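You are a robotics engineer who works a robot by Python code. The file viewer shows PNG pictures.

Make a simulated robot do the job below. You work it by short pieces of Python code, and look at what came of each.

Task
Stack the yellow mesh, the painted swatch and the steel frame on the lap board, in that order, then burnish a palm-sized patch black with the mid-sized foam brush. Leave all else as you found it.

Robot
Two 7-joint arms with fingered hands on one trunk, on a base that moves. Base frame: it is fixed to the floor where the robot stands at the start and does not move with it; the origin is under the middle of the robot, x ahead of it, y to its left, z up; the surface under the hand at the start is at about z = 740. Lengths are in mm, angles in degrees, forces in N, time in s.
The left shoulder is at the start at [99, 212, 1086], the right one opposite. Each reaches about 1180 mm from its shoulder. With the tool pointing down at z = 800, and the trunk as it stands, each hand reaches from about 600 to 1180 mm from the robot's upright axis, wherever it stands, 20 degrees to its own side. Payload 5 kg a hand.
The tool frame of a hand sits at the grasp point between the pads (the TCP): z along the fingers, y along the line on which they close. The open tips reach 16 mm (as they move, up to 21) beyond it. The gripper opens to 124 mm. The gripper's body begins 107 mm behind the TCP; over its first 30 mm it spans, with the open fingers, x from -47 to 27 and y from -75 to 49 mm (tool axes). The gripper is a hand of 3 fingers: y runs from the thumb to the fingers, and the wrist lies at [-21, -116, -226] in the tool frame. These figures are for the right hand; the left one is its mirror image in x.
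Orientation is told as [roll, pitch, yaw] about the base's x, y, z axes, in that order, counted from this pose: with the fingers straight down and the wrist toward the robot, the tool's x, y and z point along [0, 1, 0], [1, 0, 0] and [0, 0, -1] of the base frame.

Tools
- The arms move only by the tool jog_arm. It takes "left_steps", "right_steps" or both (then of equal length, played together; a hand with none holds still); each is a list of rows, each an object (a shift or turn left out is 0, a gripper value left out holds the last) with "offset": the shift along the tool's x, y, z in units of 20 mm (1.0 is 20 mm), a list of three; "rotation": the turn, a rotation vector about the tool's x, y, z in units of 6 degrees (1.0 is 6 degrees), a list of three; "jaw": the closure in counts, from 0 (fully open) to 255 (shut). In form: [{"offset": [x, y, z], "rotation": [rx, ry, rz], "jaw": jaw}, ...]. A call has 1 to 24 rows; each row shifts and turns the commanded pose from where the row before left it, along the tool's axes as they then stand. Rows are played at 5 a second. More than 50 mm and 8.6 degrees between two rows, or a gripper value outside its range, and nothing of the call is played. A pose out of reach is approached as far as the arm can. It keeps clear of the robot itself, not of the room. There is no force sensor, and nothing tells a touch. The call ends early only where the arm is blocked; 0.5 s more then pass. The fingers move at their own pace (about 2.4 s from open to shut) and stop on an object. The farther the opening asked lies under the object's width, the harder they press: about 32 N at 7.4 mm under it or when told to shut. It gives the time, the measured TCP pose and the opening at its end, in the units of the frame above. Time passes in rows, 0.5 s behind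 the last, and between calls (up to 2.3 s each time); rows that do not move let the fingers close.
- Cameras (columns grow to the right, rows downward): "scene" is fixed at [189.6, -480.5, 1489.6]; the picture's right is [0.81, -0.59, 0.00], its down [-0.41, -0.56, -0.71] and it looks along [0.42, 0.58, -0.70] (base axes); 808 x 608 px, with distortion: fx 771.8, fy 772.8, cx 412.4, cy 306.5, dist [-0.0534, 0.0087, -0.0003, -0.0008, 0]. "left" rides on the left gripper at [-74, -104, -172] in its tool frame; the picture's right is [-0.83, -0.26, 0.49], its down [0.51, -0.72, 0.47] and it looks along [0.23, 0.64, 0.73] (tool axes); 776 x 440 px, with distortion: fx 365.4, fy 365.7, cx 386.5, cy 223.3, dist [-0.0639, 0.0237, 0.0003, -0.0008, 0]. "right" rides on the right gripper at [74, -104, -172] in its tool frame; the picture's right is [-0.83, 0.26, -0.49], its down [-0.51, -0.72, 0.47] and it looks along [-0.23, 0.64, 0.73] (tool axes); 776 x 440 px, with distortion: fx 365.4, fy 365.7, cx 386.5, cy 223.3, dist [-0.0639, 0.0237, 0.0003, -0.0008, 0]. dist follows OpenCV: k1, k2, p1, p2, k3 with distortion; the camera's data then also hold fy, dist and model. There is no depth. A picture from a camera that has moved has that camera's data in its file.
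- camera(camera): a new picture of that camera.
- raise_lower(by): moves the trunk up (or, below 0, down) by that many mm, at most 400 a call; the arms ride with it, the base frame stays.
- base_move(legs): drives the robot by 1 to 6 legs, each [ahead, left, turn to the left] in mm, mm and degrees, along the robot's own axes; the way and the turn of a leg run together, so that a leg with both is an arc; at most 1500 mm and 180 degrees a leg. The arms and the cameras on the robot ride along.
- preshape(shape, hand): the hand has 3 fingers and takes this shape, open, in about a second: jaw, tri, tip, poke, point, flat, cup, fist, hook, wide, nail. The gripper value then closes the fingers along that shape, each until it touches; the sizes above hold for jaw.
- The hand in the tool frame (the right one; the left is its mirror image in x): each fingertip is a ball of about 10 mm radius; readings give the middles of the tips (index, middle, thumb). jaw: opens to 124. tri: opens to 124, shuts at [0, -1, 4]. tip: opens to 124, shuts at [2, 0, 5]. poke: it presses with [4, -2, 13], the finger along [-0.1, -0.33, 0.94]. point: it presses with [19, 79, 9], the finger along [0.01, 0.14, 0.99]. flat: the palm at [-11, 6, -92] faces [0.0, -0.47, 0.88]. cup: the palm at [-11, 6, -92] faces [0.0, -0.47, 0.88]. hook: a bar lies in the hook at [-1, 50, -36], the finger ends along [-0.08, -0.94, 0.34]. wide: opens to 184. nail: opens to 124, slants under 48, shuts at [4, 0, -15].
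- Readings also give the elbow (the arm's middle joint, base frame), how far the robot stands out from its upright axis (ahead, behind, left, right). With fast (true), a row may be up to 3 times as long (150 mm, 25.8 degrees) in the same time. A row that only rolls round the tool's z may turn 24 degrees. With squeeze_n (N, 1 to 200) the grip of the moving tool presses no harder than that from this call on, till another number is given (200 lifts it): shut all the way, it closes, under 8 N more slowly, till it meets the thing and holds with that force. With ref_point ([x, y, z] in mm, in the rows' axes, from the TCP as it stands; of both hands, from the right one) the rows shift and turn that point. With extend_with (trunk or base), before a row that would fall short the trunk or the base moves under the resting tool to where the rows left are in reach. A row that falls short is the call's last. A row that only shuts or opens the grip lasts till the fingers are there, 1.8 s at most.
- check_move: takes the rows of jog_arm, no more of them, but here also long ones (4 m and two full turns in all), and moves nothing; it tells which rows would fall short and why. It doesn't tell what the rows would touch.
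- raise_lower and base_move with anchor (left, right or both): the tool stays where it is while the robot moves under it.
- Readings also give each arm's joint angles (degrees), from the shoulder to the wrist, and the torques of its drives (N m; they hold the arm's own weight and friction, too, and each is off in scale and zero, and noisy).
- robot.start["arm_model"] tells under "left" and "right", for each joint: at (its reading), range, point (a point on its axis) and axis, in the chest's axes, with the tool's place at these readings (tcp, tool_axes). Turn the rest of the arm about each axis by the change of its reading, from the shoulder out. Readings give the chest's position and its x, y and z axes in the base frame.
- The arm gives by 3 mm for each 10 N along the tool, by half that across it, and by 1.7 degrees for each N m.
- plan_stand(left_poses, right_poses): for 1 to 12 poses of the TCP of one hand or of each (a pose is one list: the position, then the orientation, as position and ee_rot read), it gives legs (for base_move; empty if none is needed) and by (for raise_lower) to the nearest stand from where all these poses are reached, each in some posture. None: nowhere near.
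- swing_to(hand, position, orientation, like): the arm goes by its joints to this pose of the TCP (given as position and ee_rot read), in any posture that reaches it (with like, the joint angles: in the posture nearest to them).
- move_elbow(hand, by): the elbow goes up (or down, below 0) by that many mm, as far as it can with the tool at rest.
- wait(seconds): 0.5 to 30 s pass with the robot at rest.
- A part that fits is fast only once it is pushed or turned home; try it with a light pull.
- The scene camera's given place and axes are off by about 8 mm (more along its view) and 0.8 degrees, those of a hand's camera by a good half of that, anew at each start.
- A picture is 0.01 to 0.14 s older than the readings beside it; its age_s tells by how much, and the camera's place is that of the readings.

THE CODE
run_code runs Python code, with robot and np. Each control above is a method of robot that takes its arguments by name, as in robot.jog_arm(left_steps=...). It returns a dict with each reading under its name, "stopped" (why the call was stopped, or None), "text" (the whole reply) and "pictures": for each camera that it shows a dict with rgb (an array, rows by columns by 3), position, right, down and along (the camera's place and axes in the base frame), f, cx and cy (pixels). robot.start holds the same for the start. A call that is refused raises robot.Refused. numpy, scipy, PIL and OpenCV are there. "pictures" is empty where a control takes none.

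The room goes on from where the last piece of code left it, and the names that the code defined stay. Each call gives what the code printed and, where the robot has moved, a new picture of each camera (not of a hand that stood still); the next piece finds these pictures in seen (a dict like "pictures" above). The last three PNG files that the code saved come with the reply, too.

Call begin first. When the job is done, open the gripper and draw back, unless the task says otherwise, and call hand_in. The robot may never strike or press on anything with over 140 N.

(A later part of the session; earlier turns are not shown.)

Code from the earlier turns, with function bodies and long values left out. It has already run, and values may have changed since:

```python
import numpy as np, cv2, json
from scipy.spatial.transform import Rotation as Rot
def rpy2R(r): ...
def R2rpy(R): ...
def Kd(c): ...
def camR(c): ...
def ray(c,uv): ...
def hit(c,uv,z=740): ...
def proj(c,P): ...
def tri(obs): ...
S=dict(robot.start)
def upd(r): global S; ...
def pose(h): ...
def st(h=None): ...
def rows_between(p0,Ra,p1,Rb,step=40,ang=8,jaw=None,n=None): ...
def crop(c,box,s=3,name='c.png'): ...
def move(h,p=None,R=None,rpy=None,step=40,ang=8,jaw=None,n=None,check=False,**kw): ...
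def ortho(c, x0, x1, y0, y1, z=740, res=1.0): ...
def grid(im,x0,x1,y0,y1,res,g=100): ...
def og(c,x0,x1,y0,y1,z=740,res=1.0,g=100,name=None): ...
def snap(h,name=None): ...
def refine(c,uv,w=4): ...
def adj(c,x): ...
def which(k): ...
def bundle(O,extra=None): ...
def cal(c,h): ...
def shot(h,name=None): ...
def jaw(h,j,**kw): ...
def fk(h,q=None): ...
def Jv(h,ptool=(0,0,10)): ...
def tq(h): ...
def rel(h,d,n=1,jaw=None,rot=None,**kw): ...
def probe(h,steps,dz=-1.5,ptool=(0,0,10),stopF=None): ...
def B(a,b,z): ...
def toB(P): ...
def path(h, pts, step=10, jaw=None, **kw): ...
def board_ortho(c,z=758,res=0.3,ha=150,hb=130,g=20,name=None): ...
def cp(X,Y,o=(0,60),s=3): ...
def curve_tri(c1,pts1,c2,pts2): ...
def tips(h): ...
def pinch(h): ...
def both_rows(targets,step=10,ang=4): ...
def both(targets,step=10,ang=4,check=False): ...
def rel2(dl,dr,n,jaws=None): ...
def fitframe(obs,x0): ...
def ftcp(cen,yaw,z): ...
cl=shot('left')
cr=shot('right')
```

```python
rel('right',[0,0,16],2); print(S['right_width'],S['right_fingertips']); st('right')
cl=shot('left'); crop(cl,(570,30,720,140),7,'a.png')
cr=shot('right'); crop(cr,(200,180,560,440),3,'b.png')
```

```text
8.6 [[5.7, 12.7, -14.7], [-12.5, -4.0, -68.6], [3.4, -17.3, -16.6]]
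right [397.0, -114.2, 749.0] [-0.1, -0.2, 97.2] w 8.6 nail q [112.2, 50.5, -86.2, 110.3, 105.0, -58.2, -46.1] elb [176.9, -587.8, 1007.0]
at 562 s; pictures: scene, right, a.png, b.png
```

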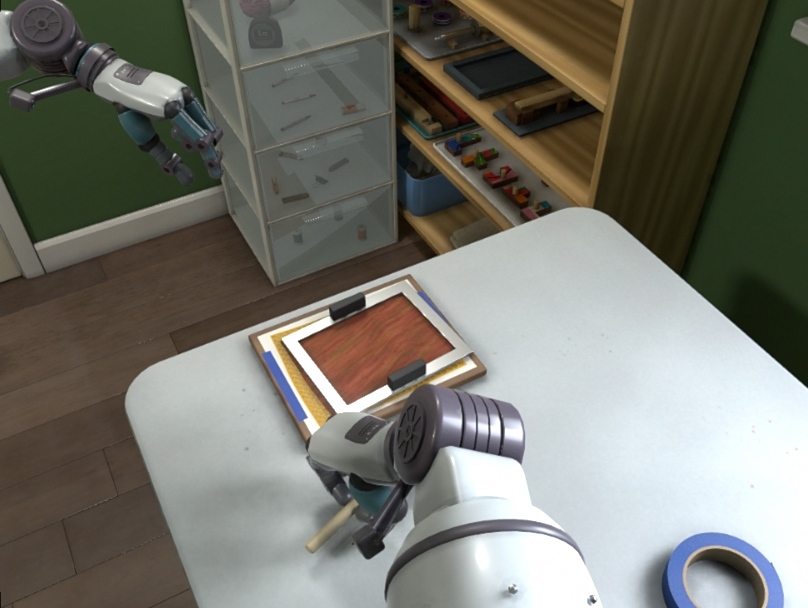

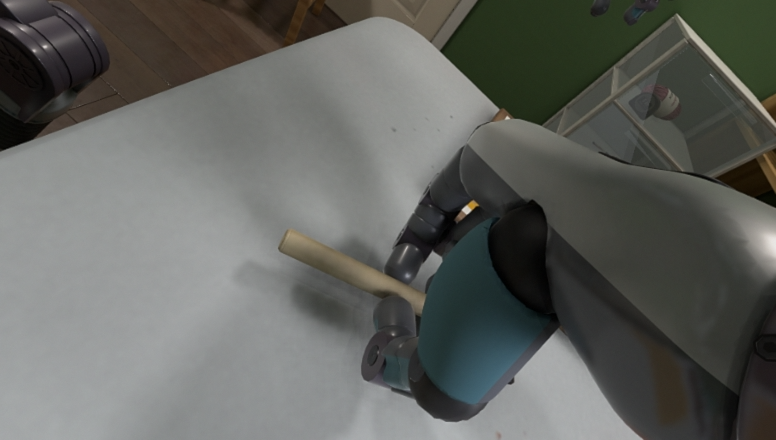

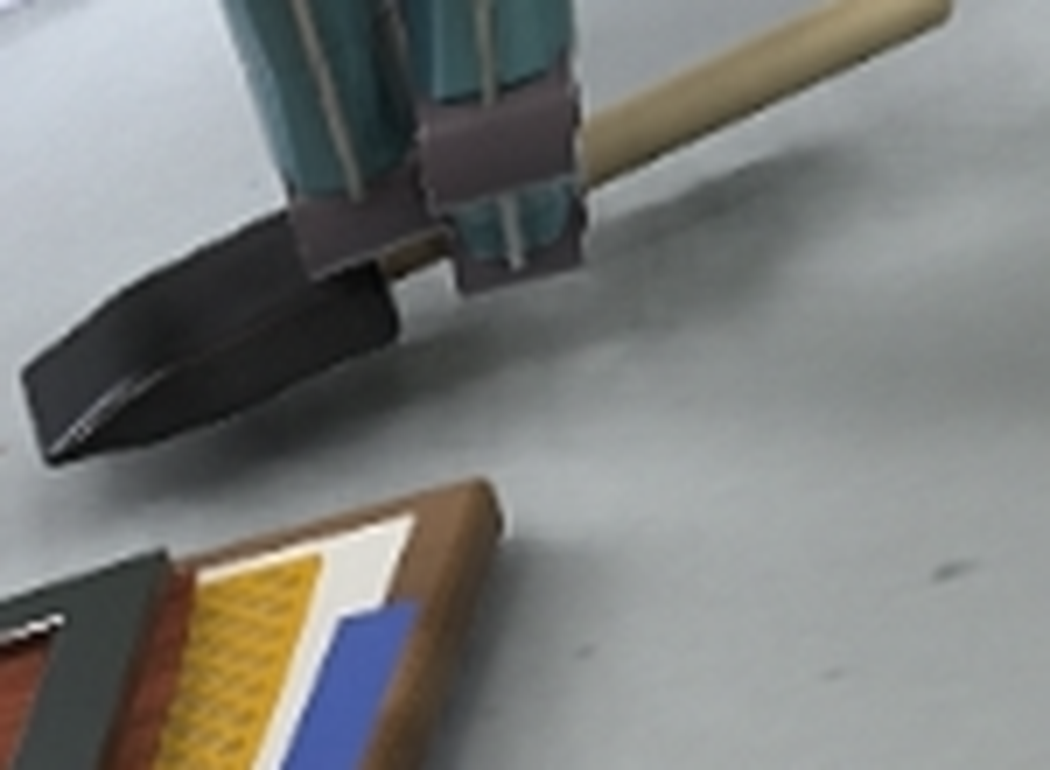

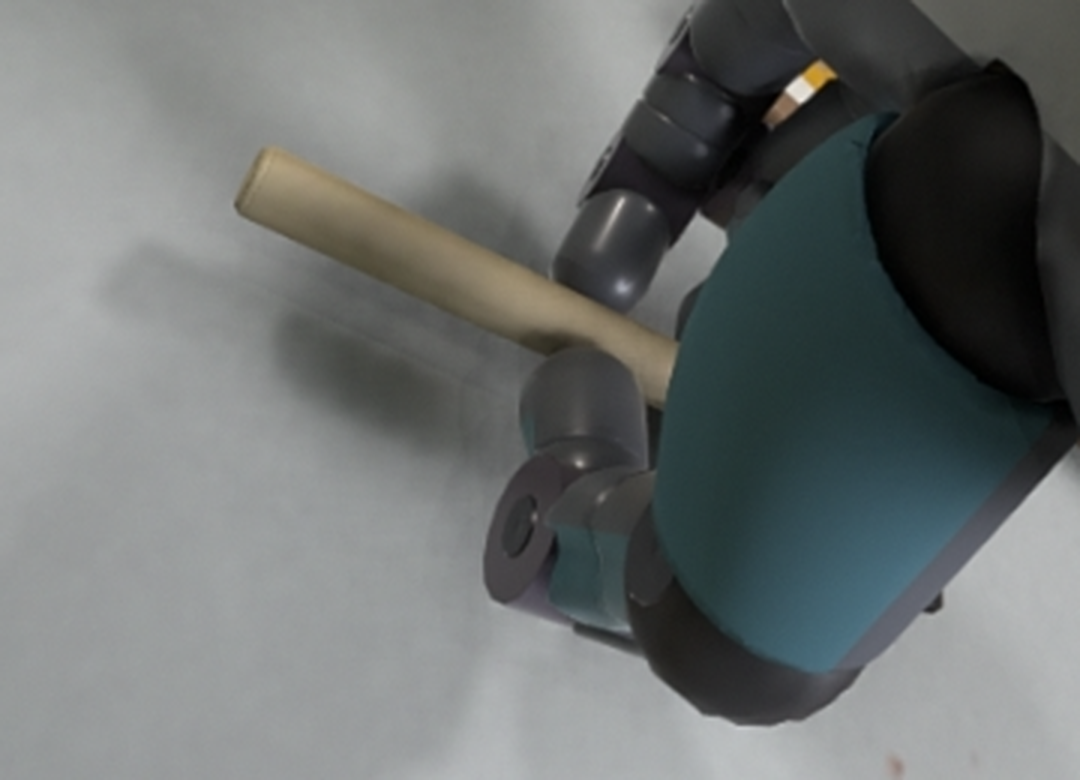

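```python
def lean(R,heading,deg):
    ax=np.array([-np.sin(np.radians(heading)),np.cos(np.radians(heading)),0])
    return Rot.from_rotvec(np.radians(deg)*ax).as_matrix()@R
for P,hd in [((350,-120,830),7),((430,-130,830),7),((430,-130,830),25),((400,-130,830),-10)]:
    R=lean(rpy2R([0,0,hd-90]),hd,-10)
    print(P,hd,move('left',P,R=R,check=True)[:500]); print()
for P,hd in [((400,-114,800),7),((480,-124,800),7),((480,-110,800),25)]:
    R=lean(rpy2R([0,0,hd+90]),hd,20)
    print(P,hd,move('right',P,R=R,check=True)[:500]); print()
print(robot.start['arm_model']['right'])
```

```text
(350, -120, 830) 7 every row is in reach
left fingertips at the last pose, as now bent (base frame): [[352.0, -145.0, 825.0], [352.0, -114.0, 889.0], [347.0, -91.0, 827.0]]

(430, -130, 830) 7 left hand would fall short: row 13 (row 13: the arm would meet the other arm; short by 11.0 mm and 1.0 degrees; the last pose is in reach with the trunk moved by 50.0 mm; with extend_with the robot looks for a place from which the rows are in reach)
left fingertips at the last pose, as now bent (base frame): [[432.0, -155.0, 825.0], [432.0, -125.0, 889.0], [427.0, -101.0, 827.0]]

(430, -130, 830) 25 left hand would fall short: row 13 (row 13: the arm would meet the other arm; short by 12.0 mm and 1.0 degrees; the last pose is in reach with the trunk moved by 50.0 mm; with extend_with the robot looks for a place from which the rows are in reach)
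left fingertips at the last pose, as now bent (base frame): [[440.0, -153.0, 826.0], [430.0, -124.0, 889.0], [418.0, -103.0, 827.0]]

(400, -130, 830) -10 every row is in reach
left fingertips at the last pose, as now bent (base frame): [[395.0, -155.0, 826.0], [403.0, -126.0, 889.0], [405.0, -102.0, 827.0]]

(400, -114, 800) 7 every row is in reach
right fingertips at the last pose, as now bent (base frame): [[399.0, -100.0, 816.0], [437.0, -112.0, 860.0], [406.0, -129.0, 817.0]]

(480, -124, 800) 7 every row is in reach
right fingertips at the last pose, as now bent (base frame): [[479.0, -110.0, 816.0], [517.0, -122.0, 860.0], [486.0, -139.0, 817.0]]

(480, -110, 800) 25 every row is in reach
right fingertips at the last pose, as now bent (base frame): [[475.0, -97.0, 816.0], [515.0, -97.0, 860.0], [491.0, -123.0, 817.0]]

{'at': [52.89, 80.31, -9.36, 122.03, 65.19, -70.49, 35.39], 'range': [[-66.0, 170.0], [-23.0, 147.0], [-147.0, 147.0], [2.0, 144.0], [-164.0, 164.0], [-115.0, 115.0], [-172.0, 172.0]], 'point': [[20.0, -128.0, 0.0], [20.0, -211.7, 0.0], [39.3, -353.2, -14.6], [110.2, -682.3, -23.8], [204.6, -634.6, 76.5], [367.3, -470.7, 268.4], [420.0, -470.7, 252.5]], 'axis': [[0.0, -1.0, 0.0], [-0.6033, 0.0, -0.7975], [0.1343, -0.9857, -0.1016], [-0.6775, -0.1661, 0.7165], [0.5418, 0.5461, 0.6389], [0.1672, -0.815, 0.5548], [0.9574, -0.0002, -0.2889]], 'slides': [False, False, False, False, False, False, False], 'tcp': [594.0, -449.4, 154.8], 'tool_axes': [[0.0001, 1.0, -0.0004], [0.8069, 0.0002, 0.5907], [0.5907, -0.0004, -0.8069]]}
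at 562 s; pictures: scene
```

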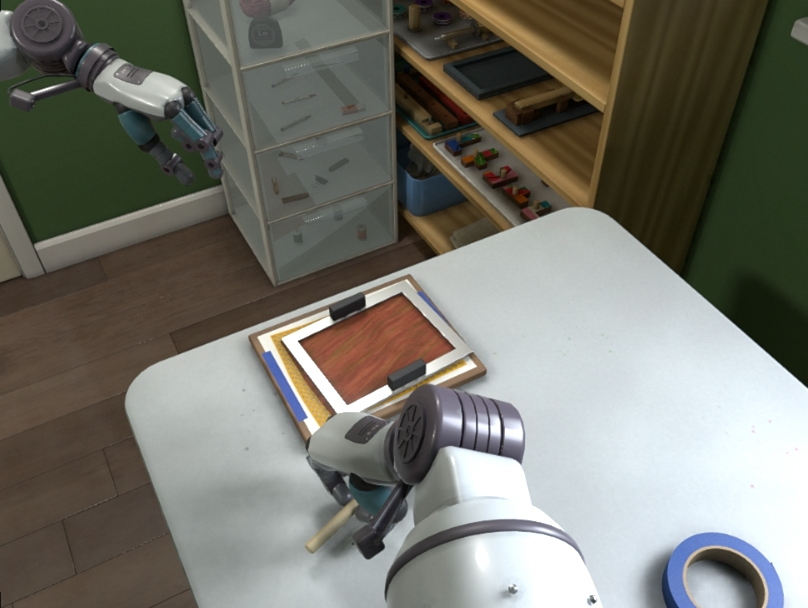

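```python
rel('right',[0,0,24],3)
Rr=lean(rpy2R([0,0,97.2]),7.2,20)
G=np.array([4.5,-2.3,-16.5])  # handle axis point in right tool frame
move('right',np.array([394,-115,792])-Rr@G,R=Rr,step=8,ang=3); st('right'); print(S['right_fingertips'])
upd(robot.preshape(shape='jaw',hand='left'))
jaw('left',170,squeeze_n=20); print(S['left_width'],S['left_fingertips'])
Rl=lean(rpy2R([0,0,7.2-90]),7.2,-8)
move('left',[300,100,880],R=Rl,step=30,ang=6); st('left')
cl=shot('left'); cr=shot('right')
```

```text
right [395.1, -112.1, 775.8] [20.1, 0.1, 97.2] w 7.4 nail q [114.2, 44.2, -86.1, 98.4, 120.6, -73.2, -43.9] elb [220.3, -549.0, 1013.2]
[[6.2, 12.4, -14.2], [-12.0, -4.7, -69.4], [3.4, -17.3, -16.6]]
41.6 [[-9.3, 29.1, 5.0], [14.9, 31.9, 4.8], [0.1, -31.9, 4.8]]
left [298.2, 100.8, 880.8] [8.2, -0.1, -82.7] w 41.6 jaw q [94.9, 62.7, -51.4, 135.9, 89.8, -69.2, -17.0] elb [86.4, 595.4, 980.5]
at 572 s; pictures: scene, right, left
```

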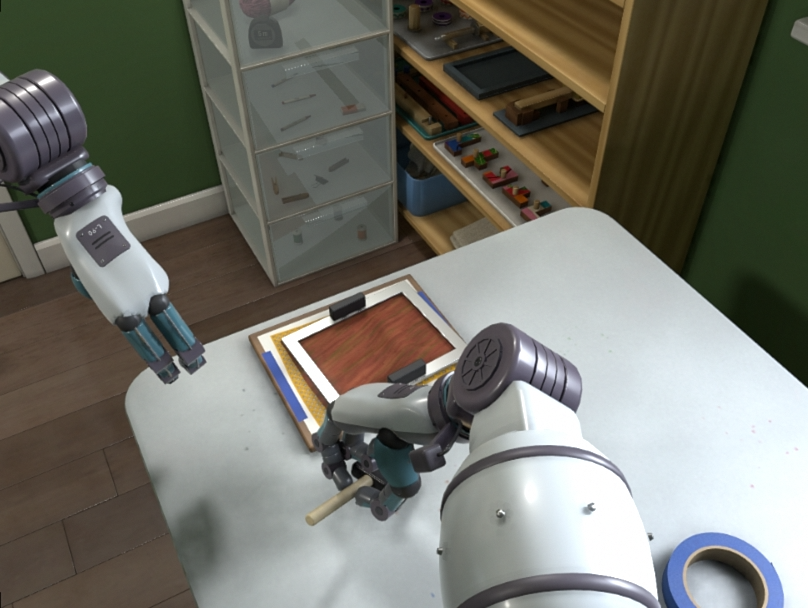

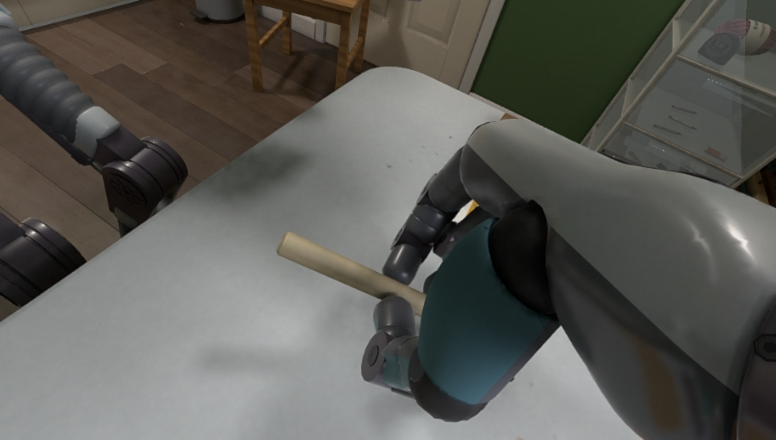

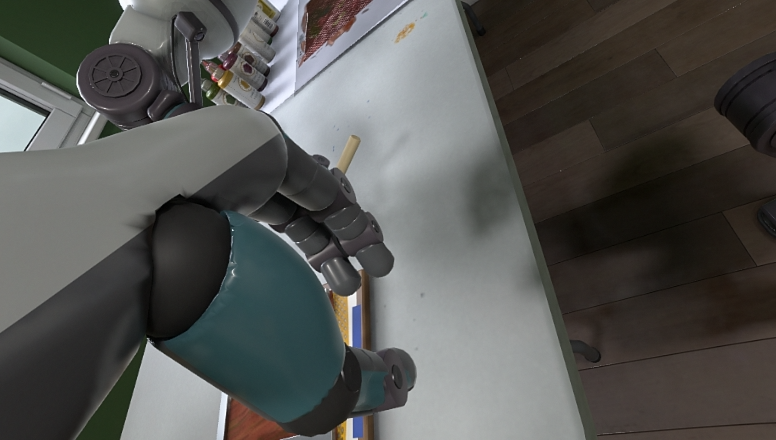

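```python
crop(cl,(310,110,400,200),8,'a.png'); crop(cr,(260,210,440,330),6,'b.png')
print(tri([(cl,(355,138.5)),(cr,(283.5,243))]))
p,R=pose('right'); print(p+R@G, p+R@(G+np.array([70,0,0])))
```

```text
(array([ 339.3, -131.2,  818.8]), [array([ 1. , -1.5]), array([4. , 0.3])])
[ 396.9 -114.5  793. ] [ 331.6 -122.6  816.9]
at 572 s; pictures: a.png, b.png
```

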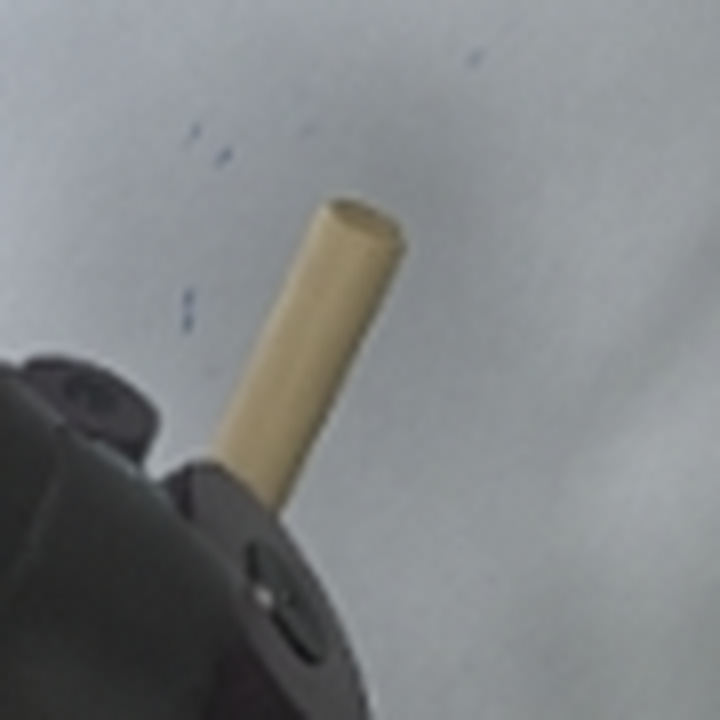

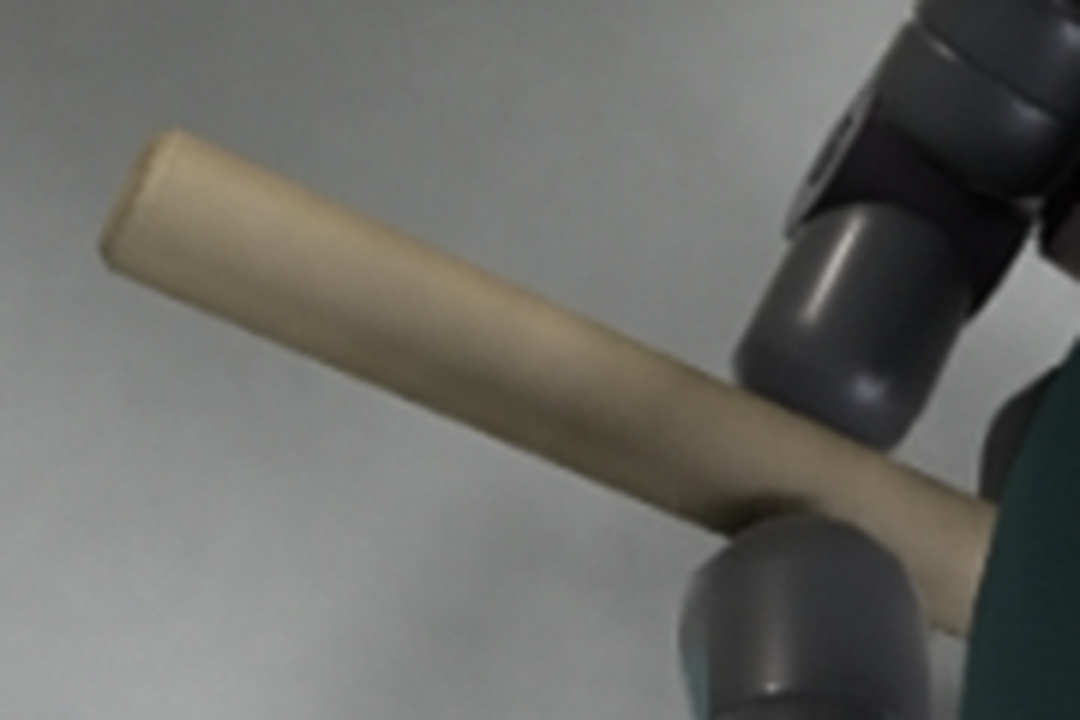

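```python
Rl=lean(rpy2R([0,0,8.5-90]),8.5,-5)
print(move('left',[335,-120,865],R=Rl,check=True))
path('left',[([310,-30,885],Rl),([340,-121,862],Rl)],step=25); st('left')
cl=shot('left'); cr=shot('right')
crop(cl,(260,180,520,420),4,'a.png'); crop(cr,(180,120,460,360),4,'b.png')
print(S['right_width'])
```

```text
every row is in reach
left fingertips at the last pose, as now bent (base frame): [[331.0, -151.0, 859.0], [355.0, -149.0, 861.0], [331.0, -89.0, 861.0]]
left [339.6, -122.2, 860.3] [4.8, 0.1, -81.7] w 41.6 jaw q [102.0, 30.8, -62.9, 123.3, 73.0, -76.0, 2.0] elb [258.8, 397.9, 925.0]
7.4
at 574 s; pictures: scene, left, a.png, b.png
```

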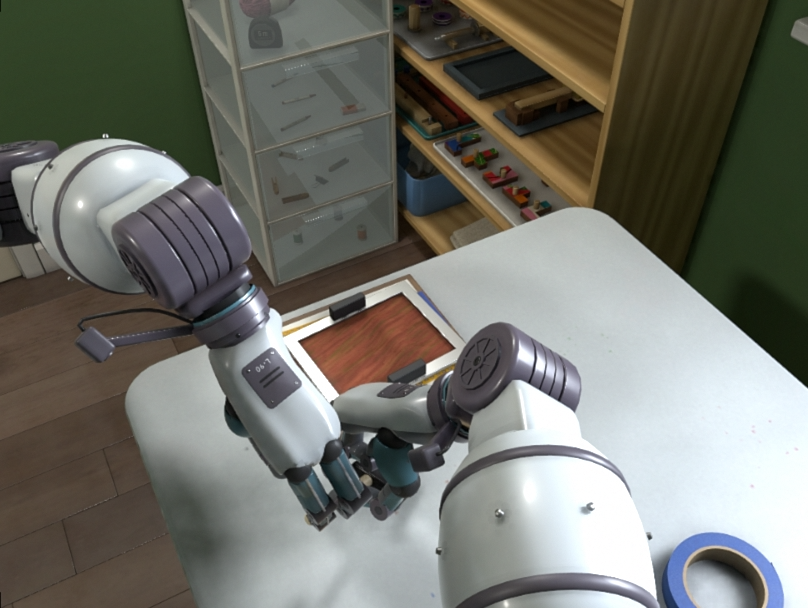

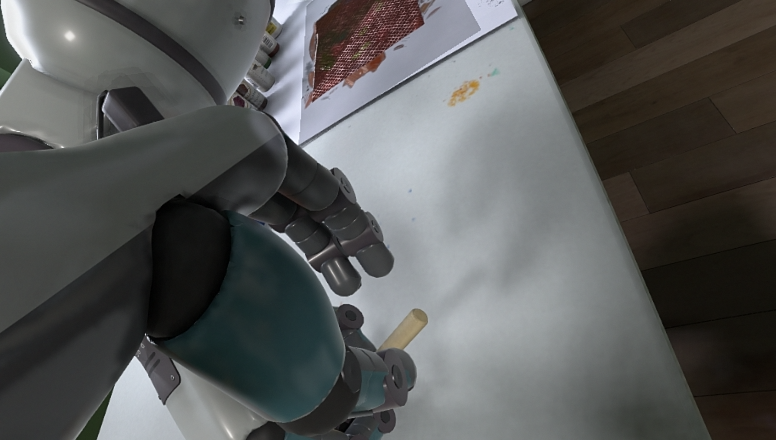

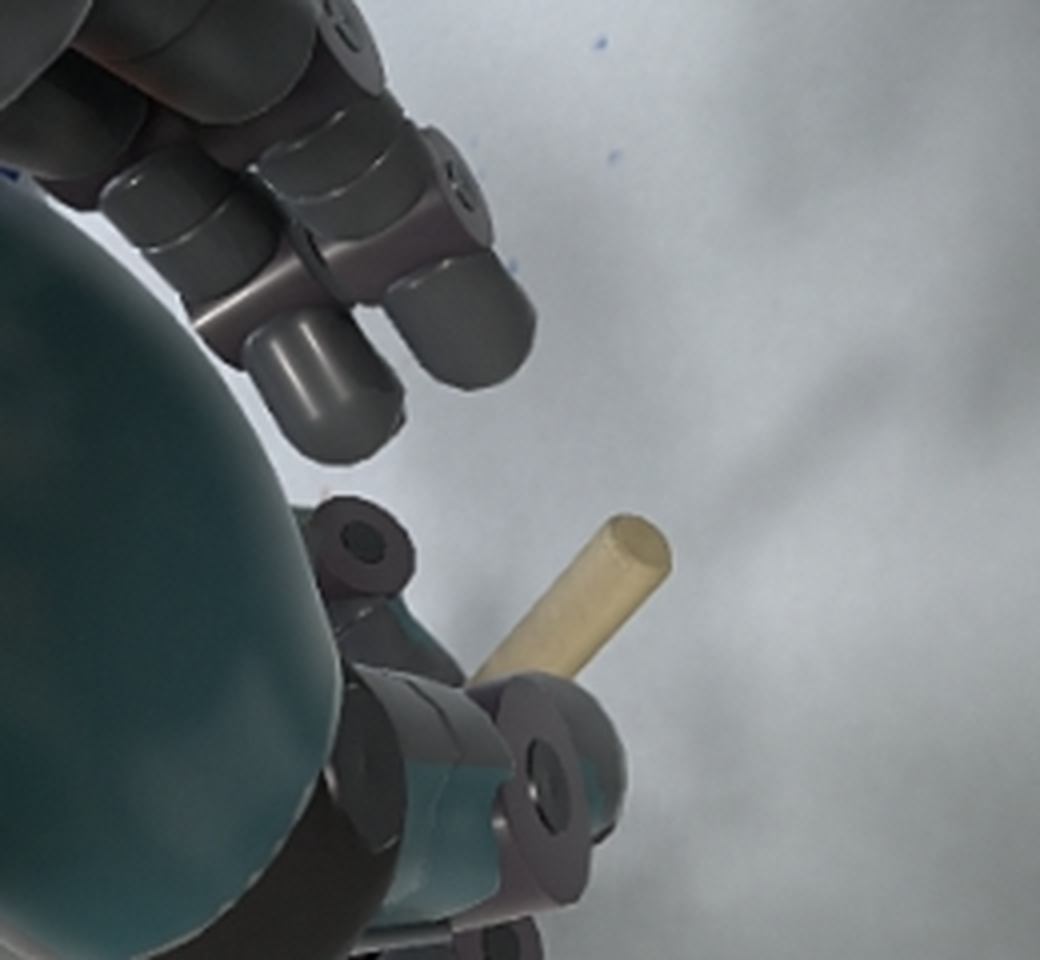

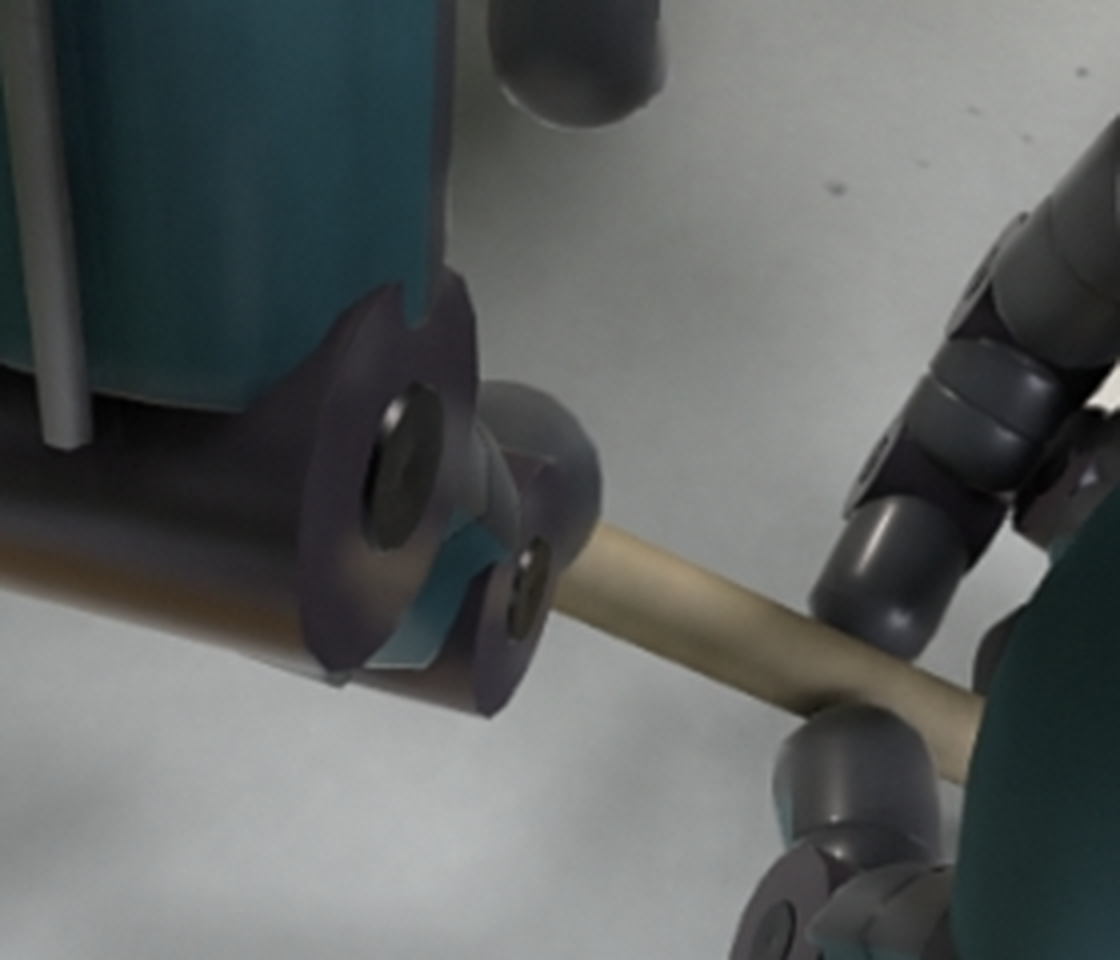

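```python
uvl=cp(640,545,(260,180),4)
E,e=tri([(cl,uvl),(cr,(283.5,243))]); print(E,e)
print('left ray at z',[hit(cl,uvl,z) for z in (812,818,824)])
print('right ray at z',[hit(cr,(283.5,243),z) for z in (812,818,824)])
print('left tips',tips('left'))
print('left thumb seen in right cam',proj(cr,tips('left')[2]),cp(578,45,(180,120),4))
print('left tips in left cam',proj(cl,tips('left')), cp(470,325,(260,180),4),cp(335,400,(260,180),4))
print('right tips in right cam',proj(cr,tips('right')), cp(872,605,(180,120),4),cp(855,785,(180,120),4))
for ln in (-5,0,5,10):
    Rl=lean(rpy2R([0,0,8.5-90]),8.5,ln)
    print(ln,move('left',[353,-121,806],R=Rl,check=True,step=10))
```

```text
[ 338.3 -128.5  816. ] [array([ 2.2, -3.5]), array([ 5.3, -1. ])]
left ray at z [array([ 342.3, -128.6,  812. ]), array([ 339.3, -125.9,  818. ]), array([ 336.4, -123.3,  824. ])]
right ray at z [array([ 334.8, -128.1,  812. ]), array([ 337.2, -131.5,  818. ]), array([ 339.6, -134.9,  824. ])]
left tips [[ 335.  -152.3  854.5]
 [ 359.3 -151.6  856.7]
 [ 335.5  -90.6  855.6]]
left thumb seen in right cam [[324.5 137.8]] (324.125, 130.875)
left tips in left cam [[387.  258. ]
 [353.7 273.1]
 [402.4 360.6]] (377.125, 260.875) (343.375, 279.625)
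right tips in right cam [[397.2 269.2]
 [482.3 272.4]
 [390.1 314.5]] (397.625, 270.875) (393.375, 315.875)
-5 every row is in reach
left fingertips at the last pose, as now bent (base frame): [[350.0, -151.0, 802.0], [374.0, -149.0, 804.0], [349.0, -88.0, 803.0]]
0 every row is in reach
left fingertips at the last pose, as now bent (base frame): [[349.0, -151.0, 802.0], [373.0, -149.0, 802.0], [349.0, -89.0, 803.0]]
5 every row is in reach
left fingertips at the last pose, as now bent (base frame): [[349.0, -151.0, 803.0], [373.0, -149.0, 801.0], [349.0, -89.0, 803.0]]
10 every row is in reach
left fingertips at the last pose, as now bent (base frame): [[349.0, -151.0, 804.0], [372.0, -149.0, 800.0], [348.0, -89.0, 804.0]]
at 574 s; pictures: scene
```

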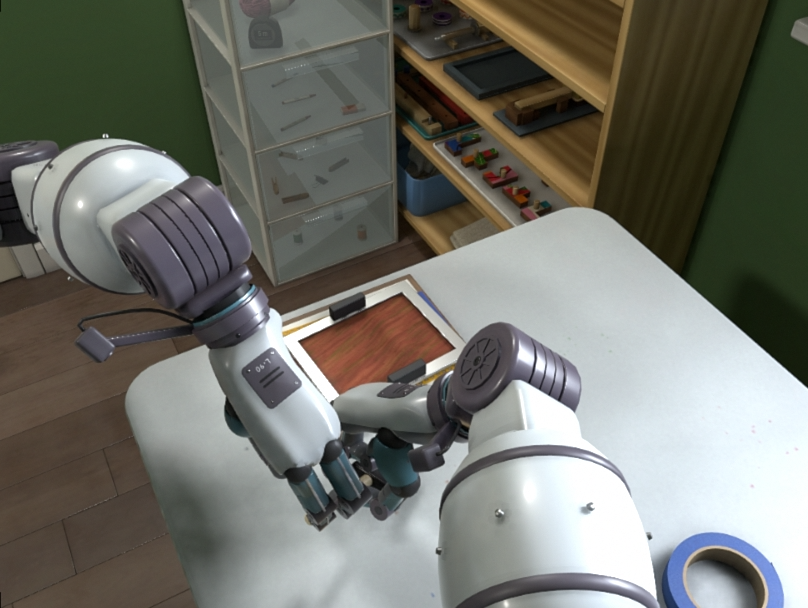

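```python
Rl=lean(rpy2R([0,0,9.5-90]),9.5,0)
path('left',[([347,-124,830],Rl),([350,-124,806],Rl)],step=8); st('left')
cl=shot('left'); cr=shot('right')
crop(cl,(260,180,520,420),4,'a.png'); crop(cr,(200,140,460,360),4,'b.png')
print(S['right_width'],tips('left'))
```

```text
left [351.8, -124.2, 805.7] [0.4, 0.0, -80.5] w 41.6 jaw q [97.5, 31.2, -64.7, 119.2, 72.6, -72.3, -0.8] elb [244.4, 402.8, 895.5]
7.4 [[ 347.5 -154.4  800.6]
 [ 371.8 -153.2  801. ]
 [ 346.7  -92.7  800.9]]
at 577 s; pictures: scene, left, a.png, b.png
```

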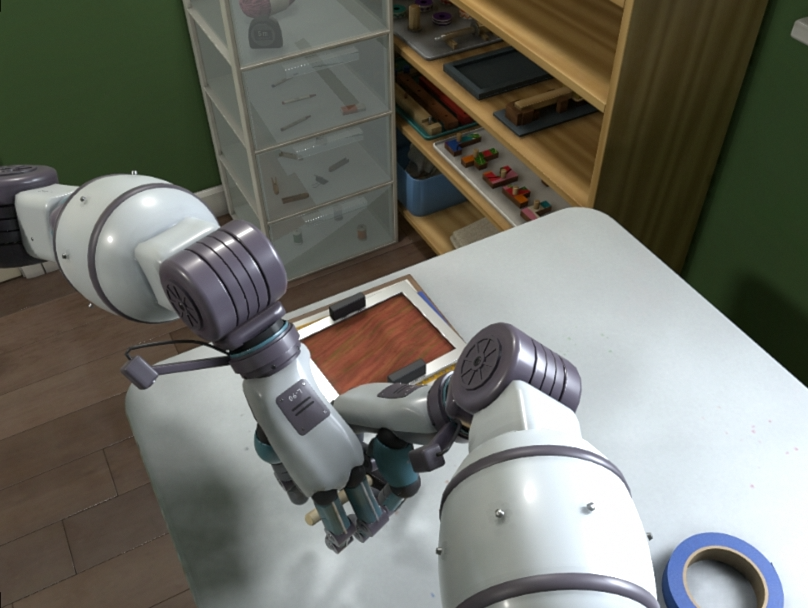

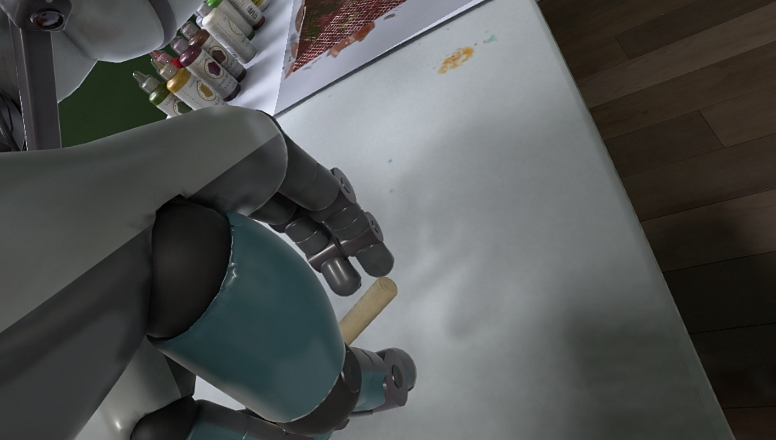

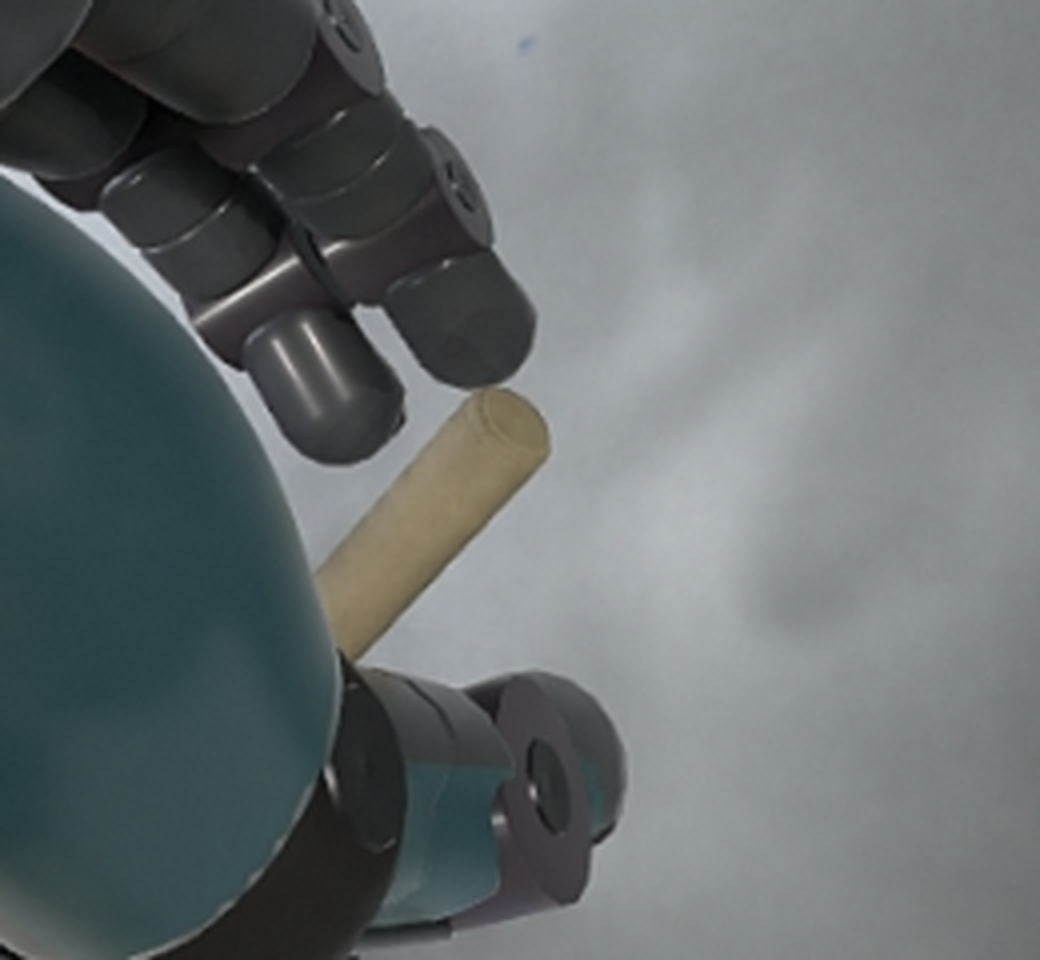

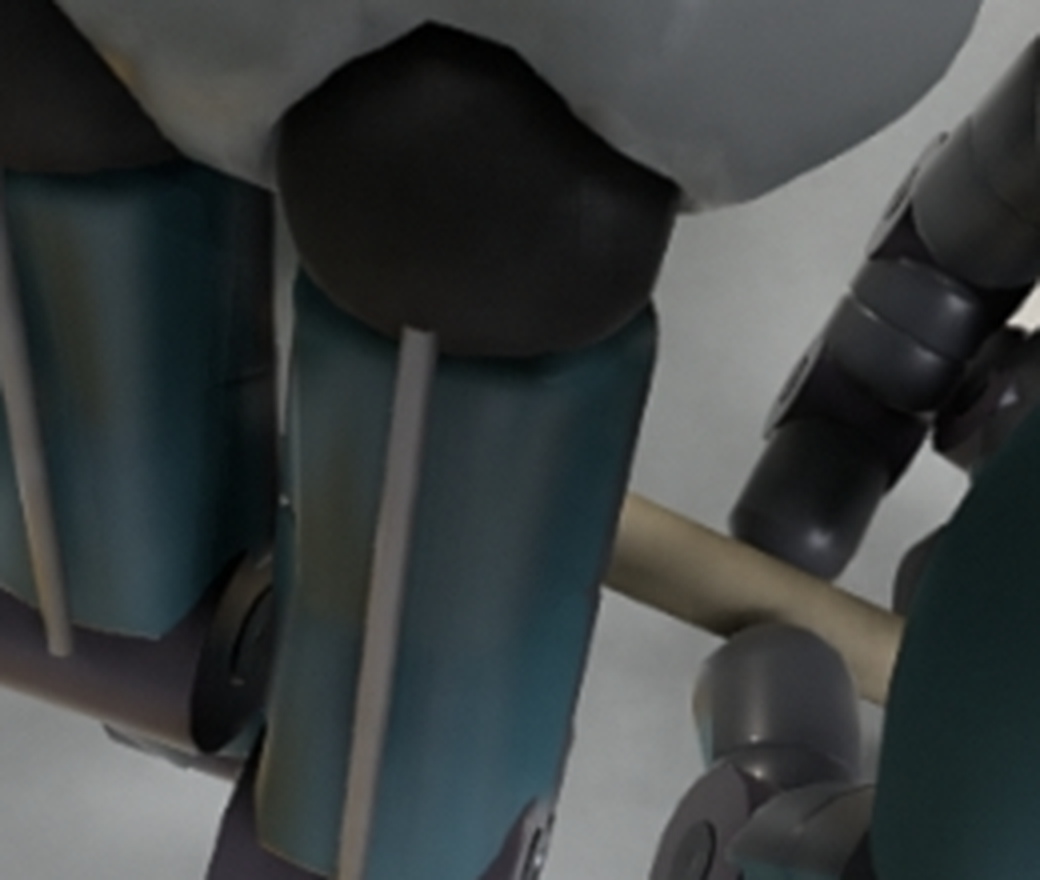

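```python
pl,Rl_=pose('left')
off=np.array([387-377.1,258-260.9])*0.5+np.array([353.7-343.4,273.1-279.6])*0.5
def tool_hit(c,uv,h,yv):
    p,R=pose(h); o=R.T@(np.array(c['position'])-p); v=R.T@ray(c,uv)[0]
    return o+v*(yv-o[1])/v[1]
for uv in [cp(515,422,(260,180),4),cp(335,615,(260,180),4)]:
    print([np.round(tool_hit(cl,np.array(uv)+off,'left',y),1) for y in (-6,-3,0,3,6)])
cs=shot('scene') if True else None
crop(cs,(270,440,430,570),6,'a.png')
print(proj(cs,tips('left')),proj(cs,[338,-128,816]))
```

```text
[array([-22.7,  -6. , -20.3]), array([-21. ,  -3. , -15.6]), array([-19.3,   0. , -10.9]), array([-17.6,   3. ,  -6.2]), array([-15.9,   6. ,  -1.5])]
[array([19. , -6. ,  0.1]), array([22. , -3. ,  5.5]), array([25. ,  0. , 10.9]), array([28.1,  3. , 16.3]), array([31.1,  6. , 21.6])]
[[336.7 539.6]
 [356.7 524.9]
 [302.8 495.2]] [[312.5 517.2]]
at 577 s; pictures: a.png
```

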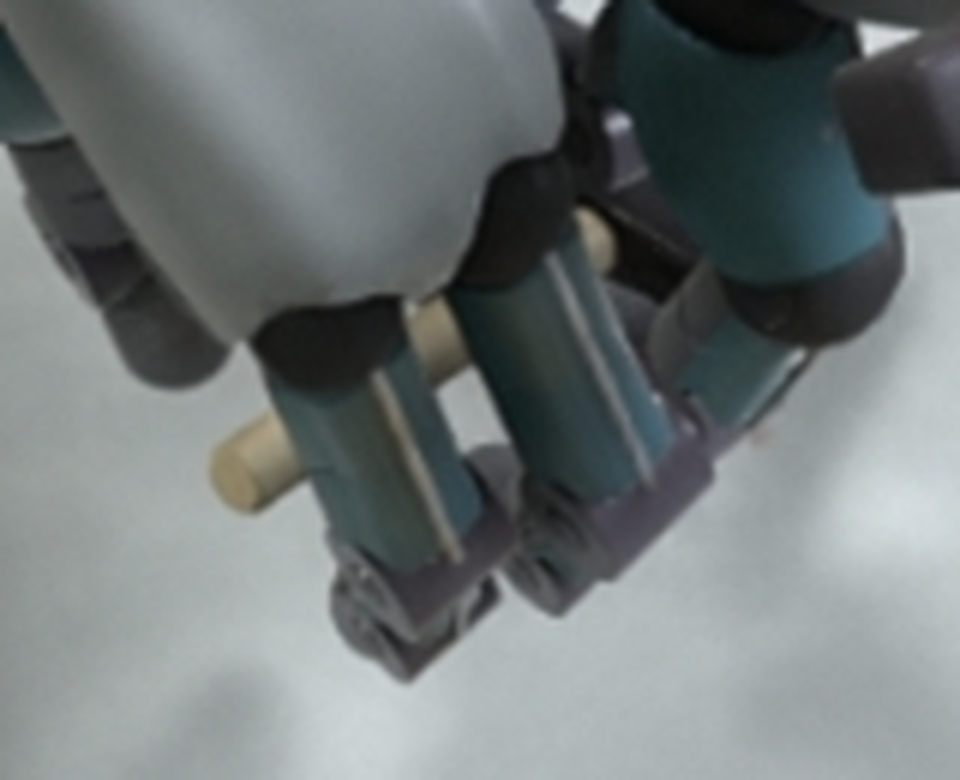

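```python
Rl=lean(rpy2R([0,0,9.5-90]),9.5,5)
move('left',[351,-125,800.5],R=Rl,step=3,ang=2); st('left')
jaw('left',205); print(S['left_width'],S['left_fingertips'],S['right_width'])
cl=shot('left'); cr=shot('right'); cs=shot('scene')
crop(cl,(260,180,520,420),4,'a.png'); crop(cr,(200,140,460,360),4,'b.png'); crop(cs,(270,440,430,570),6,'c.png')
```

```text
left [349.0, -124.7, 801.6] [-5.3, -0.1, -80.6] w 41.6 jaw q [96.7, 30.8, -63.8, 116.3, 77.8, -72.4, -2.0] elb [242.4, 397.5, 890.9]
21.3 [[-8.4, 20.6, 4.1], [15.3, 21.5, 5.0], [0.1, -21.7, 4.2]] 6.7
at 579 s; pictures: scene, left, a.png, b.png, c.png
```

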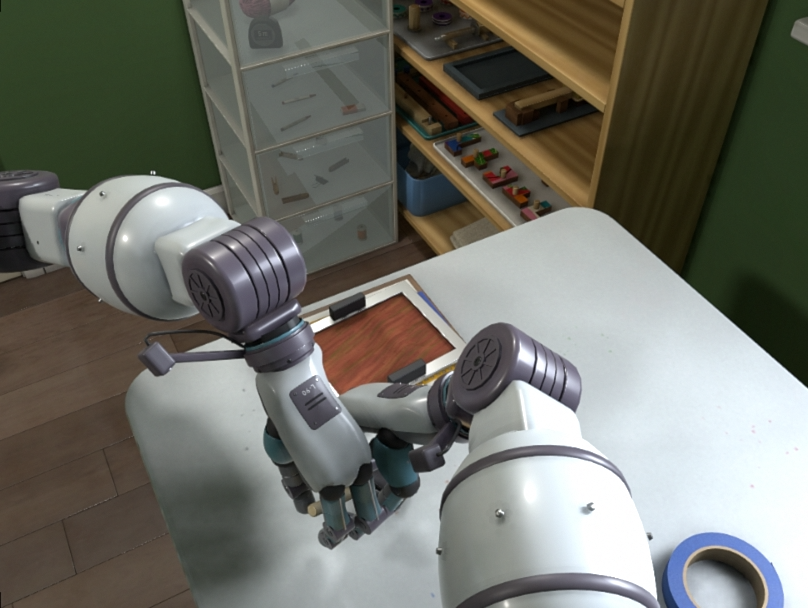

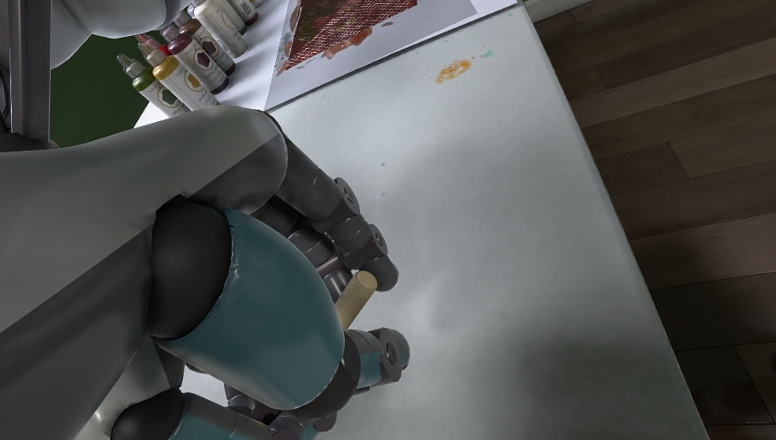

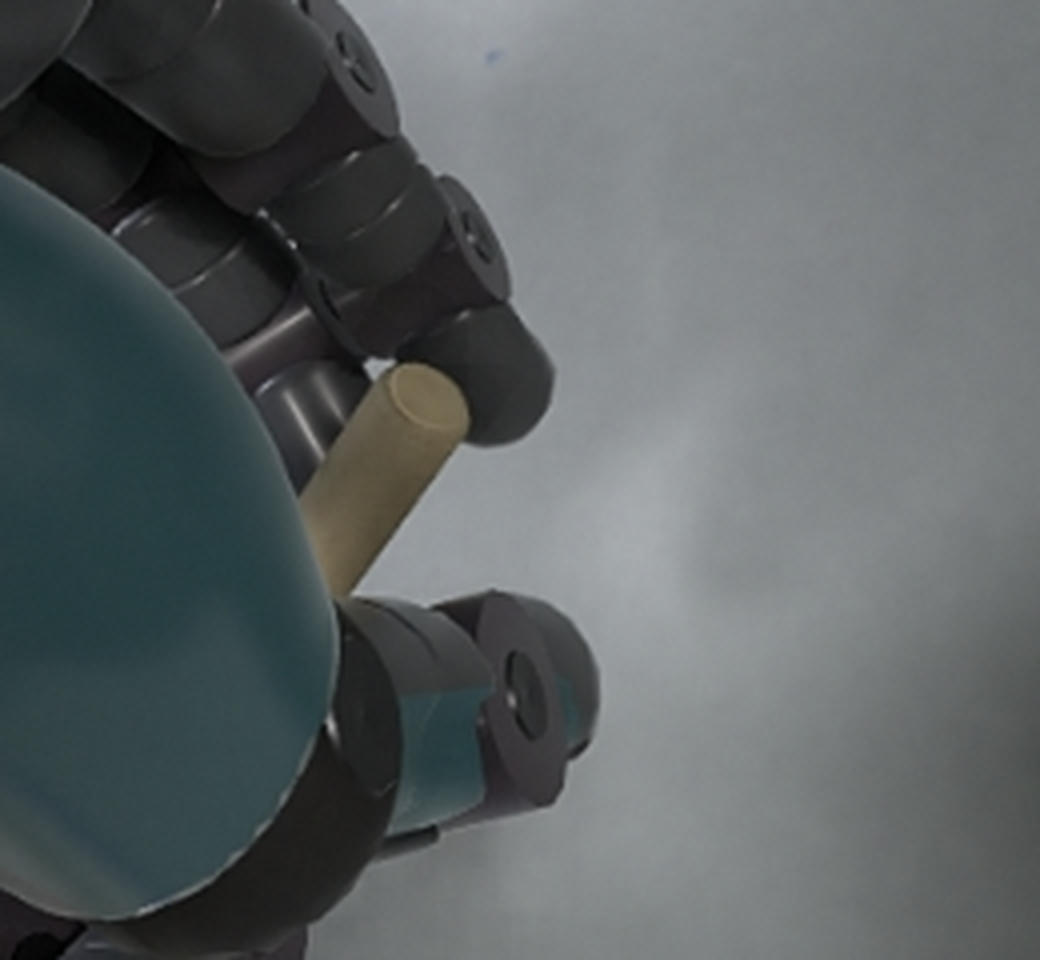

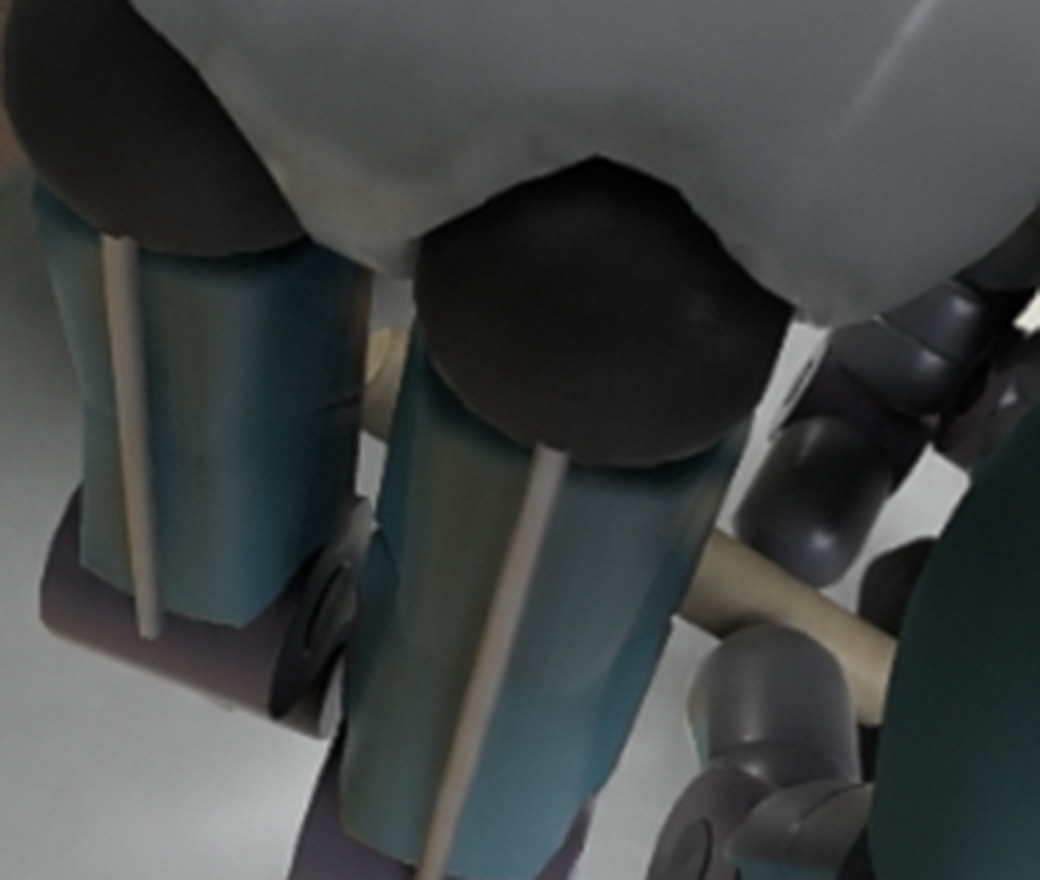

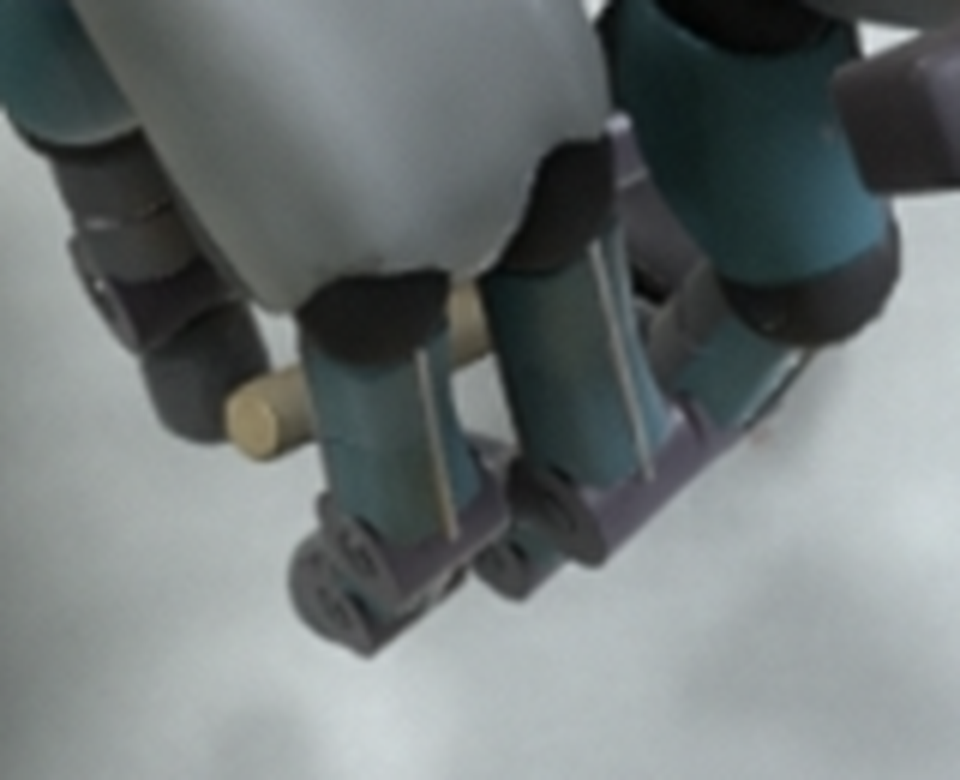

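```python
def tri_tool(obs,h):
    P,e=tri(obs); p,R=pose(h); return P,R.T@(P-p),e
uvl=np.array(cp(428,398,(260,180),4))+off
print(proj(cs,tips('left')), cp(210,388,(270,440),6))
uvs=np.array(cp(252,424,(270,440),6))+np.array([4,-1])
print(tri_tool([(cl,uvl),(cs,uvs)],'left'))
for uv in [cp(428,398,(260,180),4),cp(330,555,(260,180),4)]:
    print([np.round(tool_hit(cl,np.array(uv)+off,'left',y),1) for y in (-3,0,3,6)])
print(tips('right'),S['right_fingertips'])
```

```text
[[329.2 537. ]
 [347.7 523.5]
 [307.4 505.4]] (304.5833333333333, 504.25)
(array([ 340.8, -128.7,  826.5]), array([-10.9,   2.5, -23.9]), [array([-3.3,  1. ]), array([-1.2,  1.4])])
[array([-15.8,  -3. , -31. ]), array([-14. ,   0. , -26.7]), array([-12.2,   3. , -22.5]), array([-10.3,   6. , -18.2])]
[array([ 12.9,  -3. , -10.9]), array([15.7,  0. , -6. ]), array([18.4,  3. , -1.1]), array([21.2,  6. ,  3.9])]
[[ 392.7 -100.4  791.8]
 [ 430.4 -112.5  837.1]
 [ 398.9 -128.4  792.7]] [[6.3, 12.2, -14.6], [-12.0, -4.7, -69.4], [4.0, -16.4, -16.3]]
at 579 s; pictures: none, as the robot has not moved
```

```python
rel('left',[0.5,-1.5,8],2)
jaw('left',255,squeeze_n=14); upd(robot.wait(seconds=0.5)); print(S['left_width'],S['left_fingertips'],S['right_width'],S['right_fingertips']); st('left')
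cl=shot('left'); cr=shot('right'); cs=shot('scene')
crop(cl,(260,180,520,420),4,'a.png'); crop(cr,(200,140,460,360),4,'b.png'); crop(cs,(270,440,430,570),6,'c.png')
```

```text
1.5 [[-8.8, 4.3, 3.6], [15.5, 9.2, 4.8], [-0.1, -10.3, 1.5]] 7.2 [[6.3, 12.2, -14.6], [-12.0, -4.7, -69.4], [4.0, -16.4, -16.3]]
left [348.9, -125.8, 808.6] [-5.3, -0.2, -80.7] w 1.5 jaw q [97.2, 30.5, -63.5, 116.3, 78.2, -72.9, -1.6] elb [245.3, 396.1, 892.3]
at 582 s; pictures: scene, left, a.png, b.png, c.png
```

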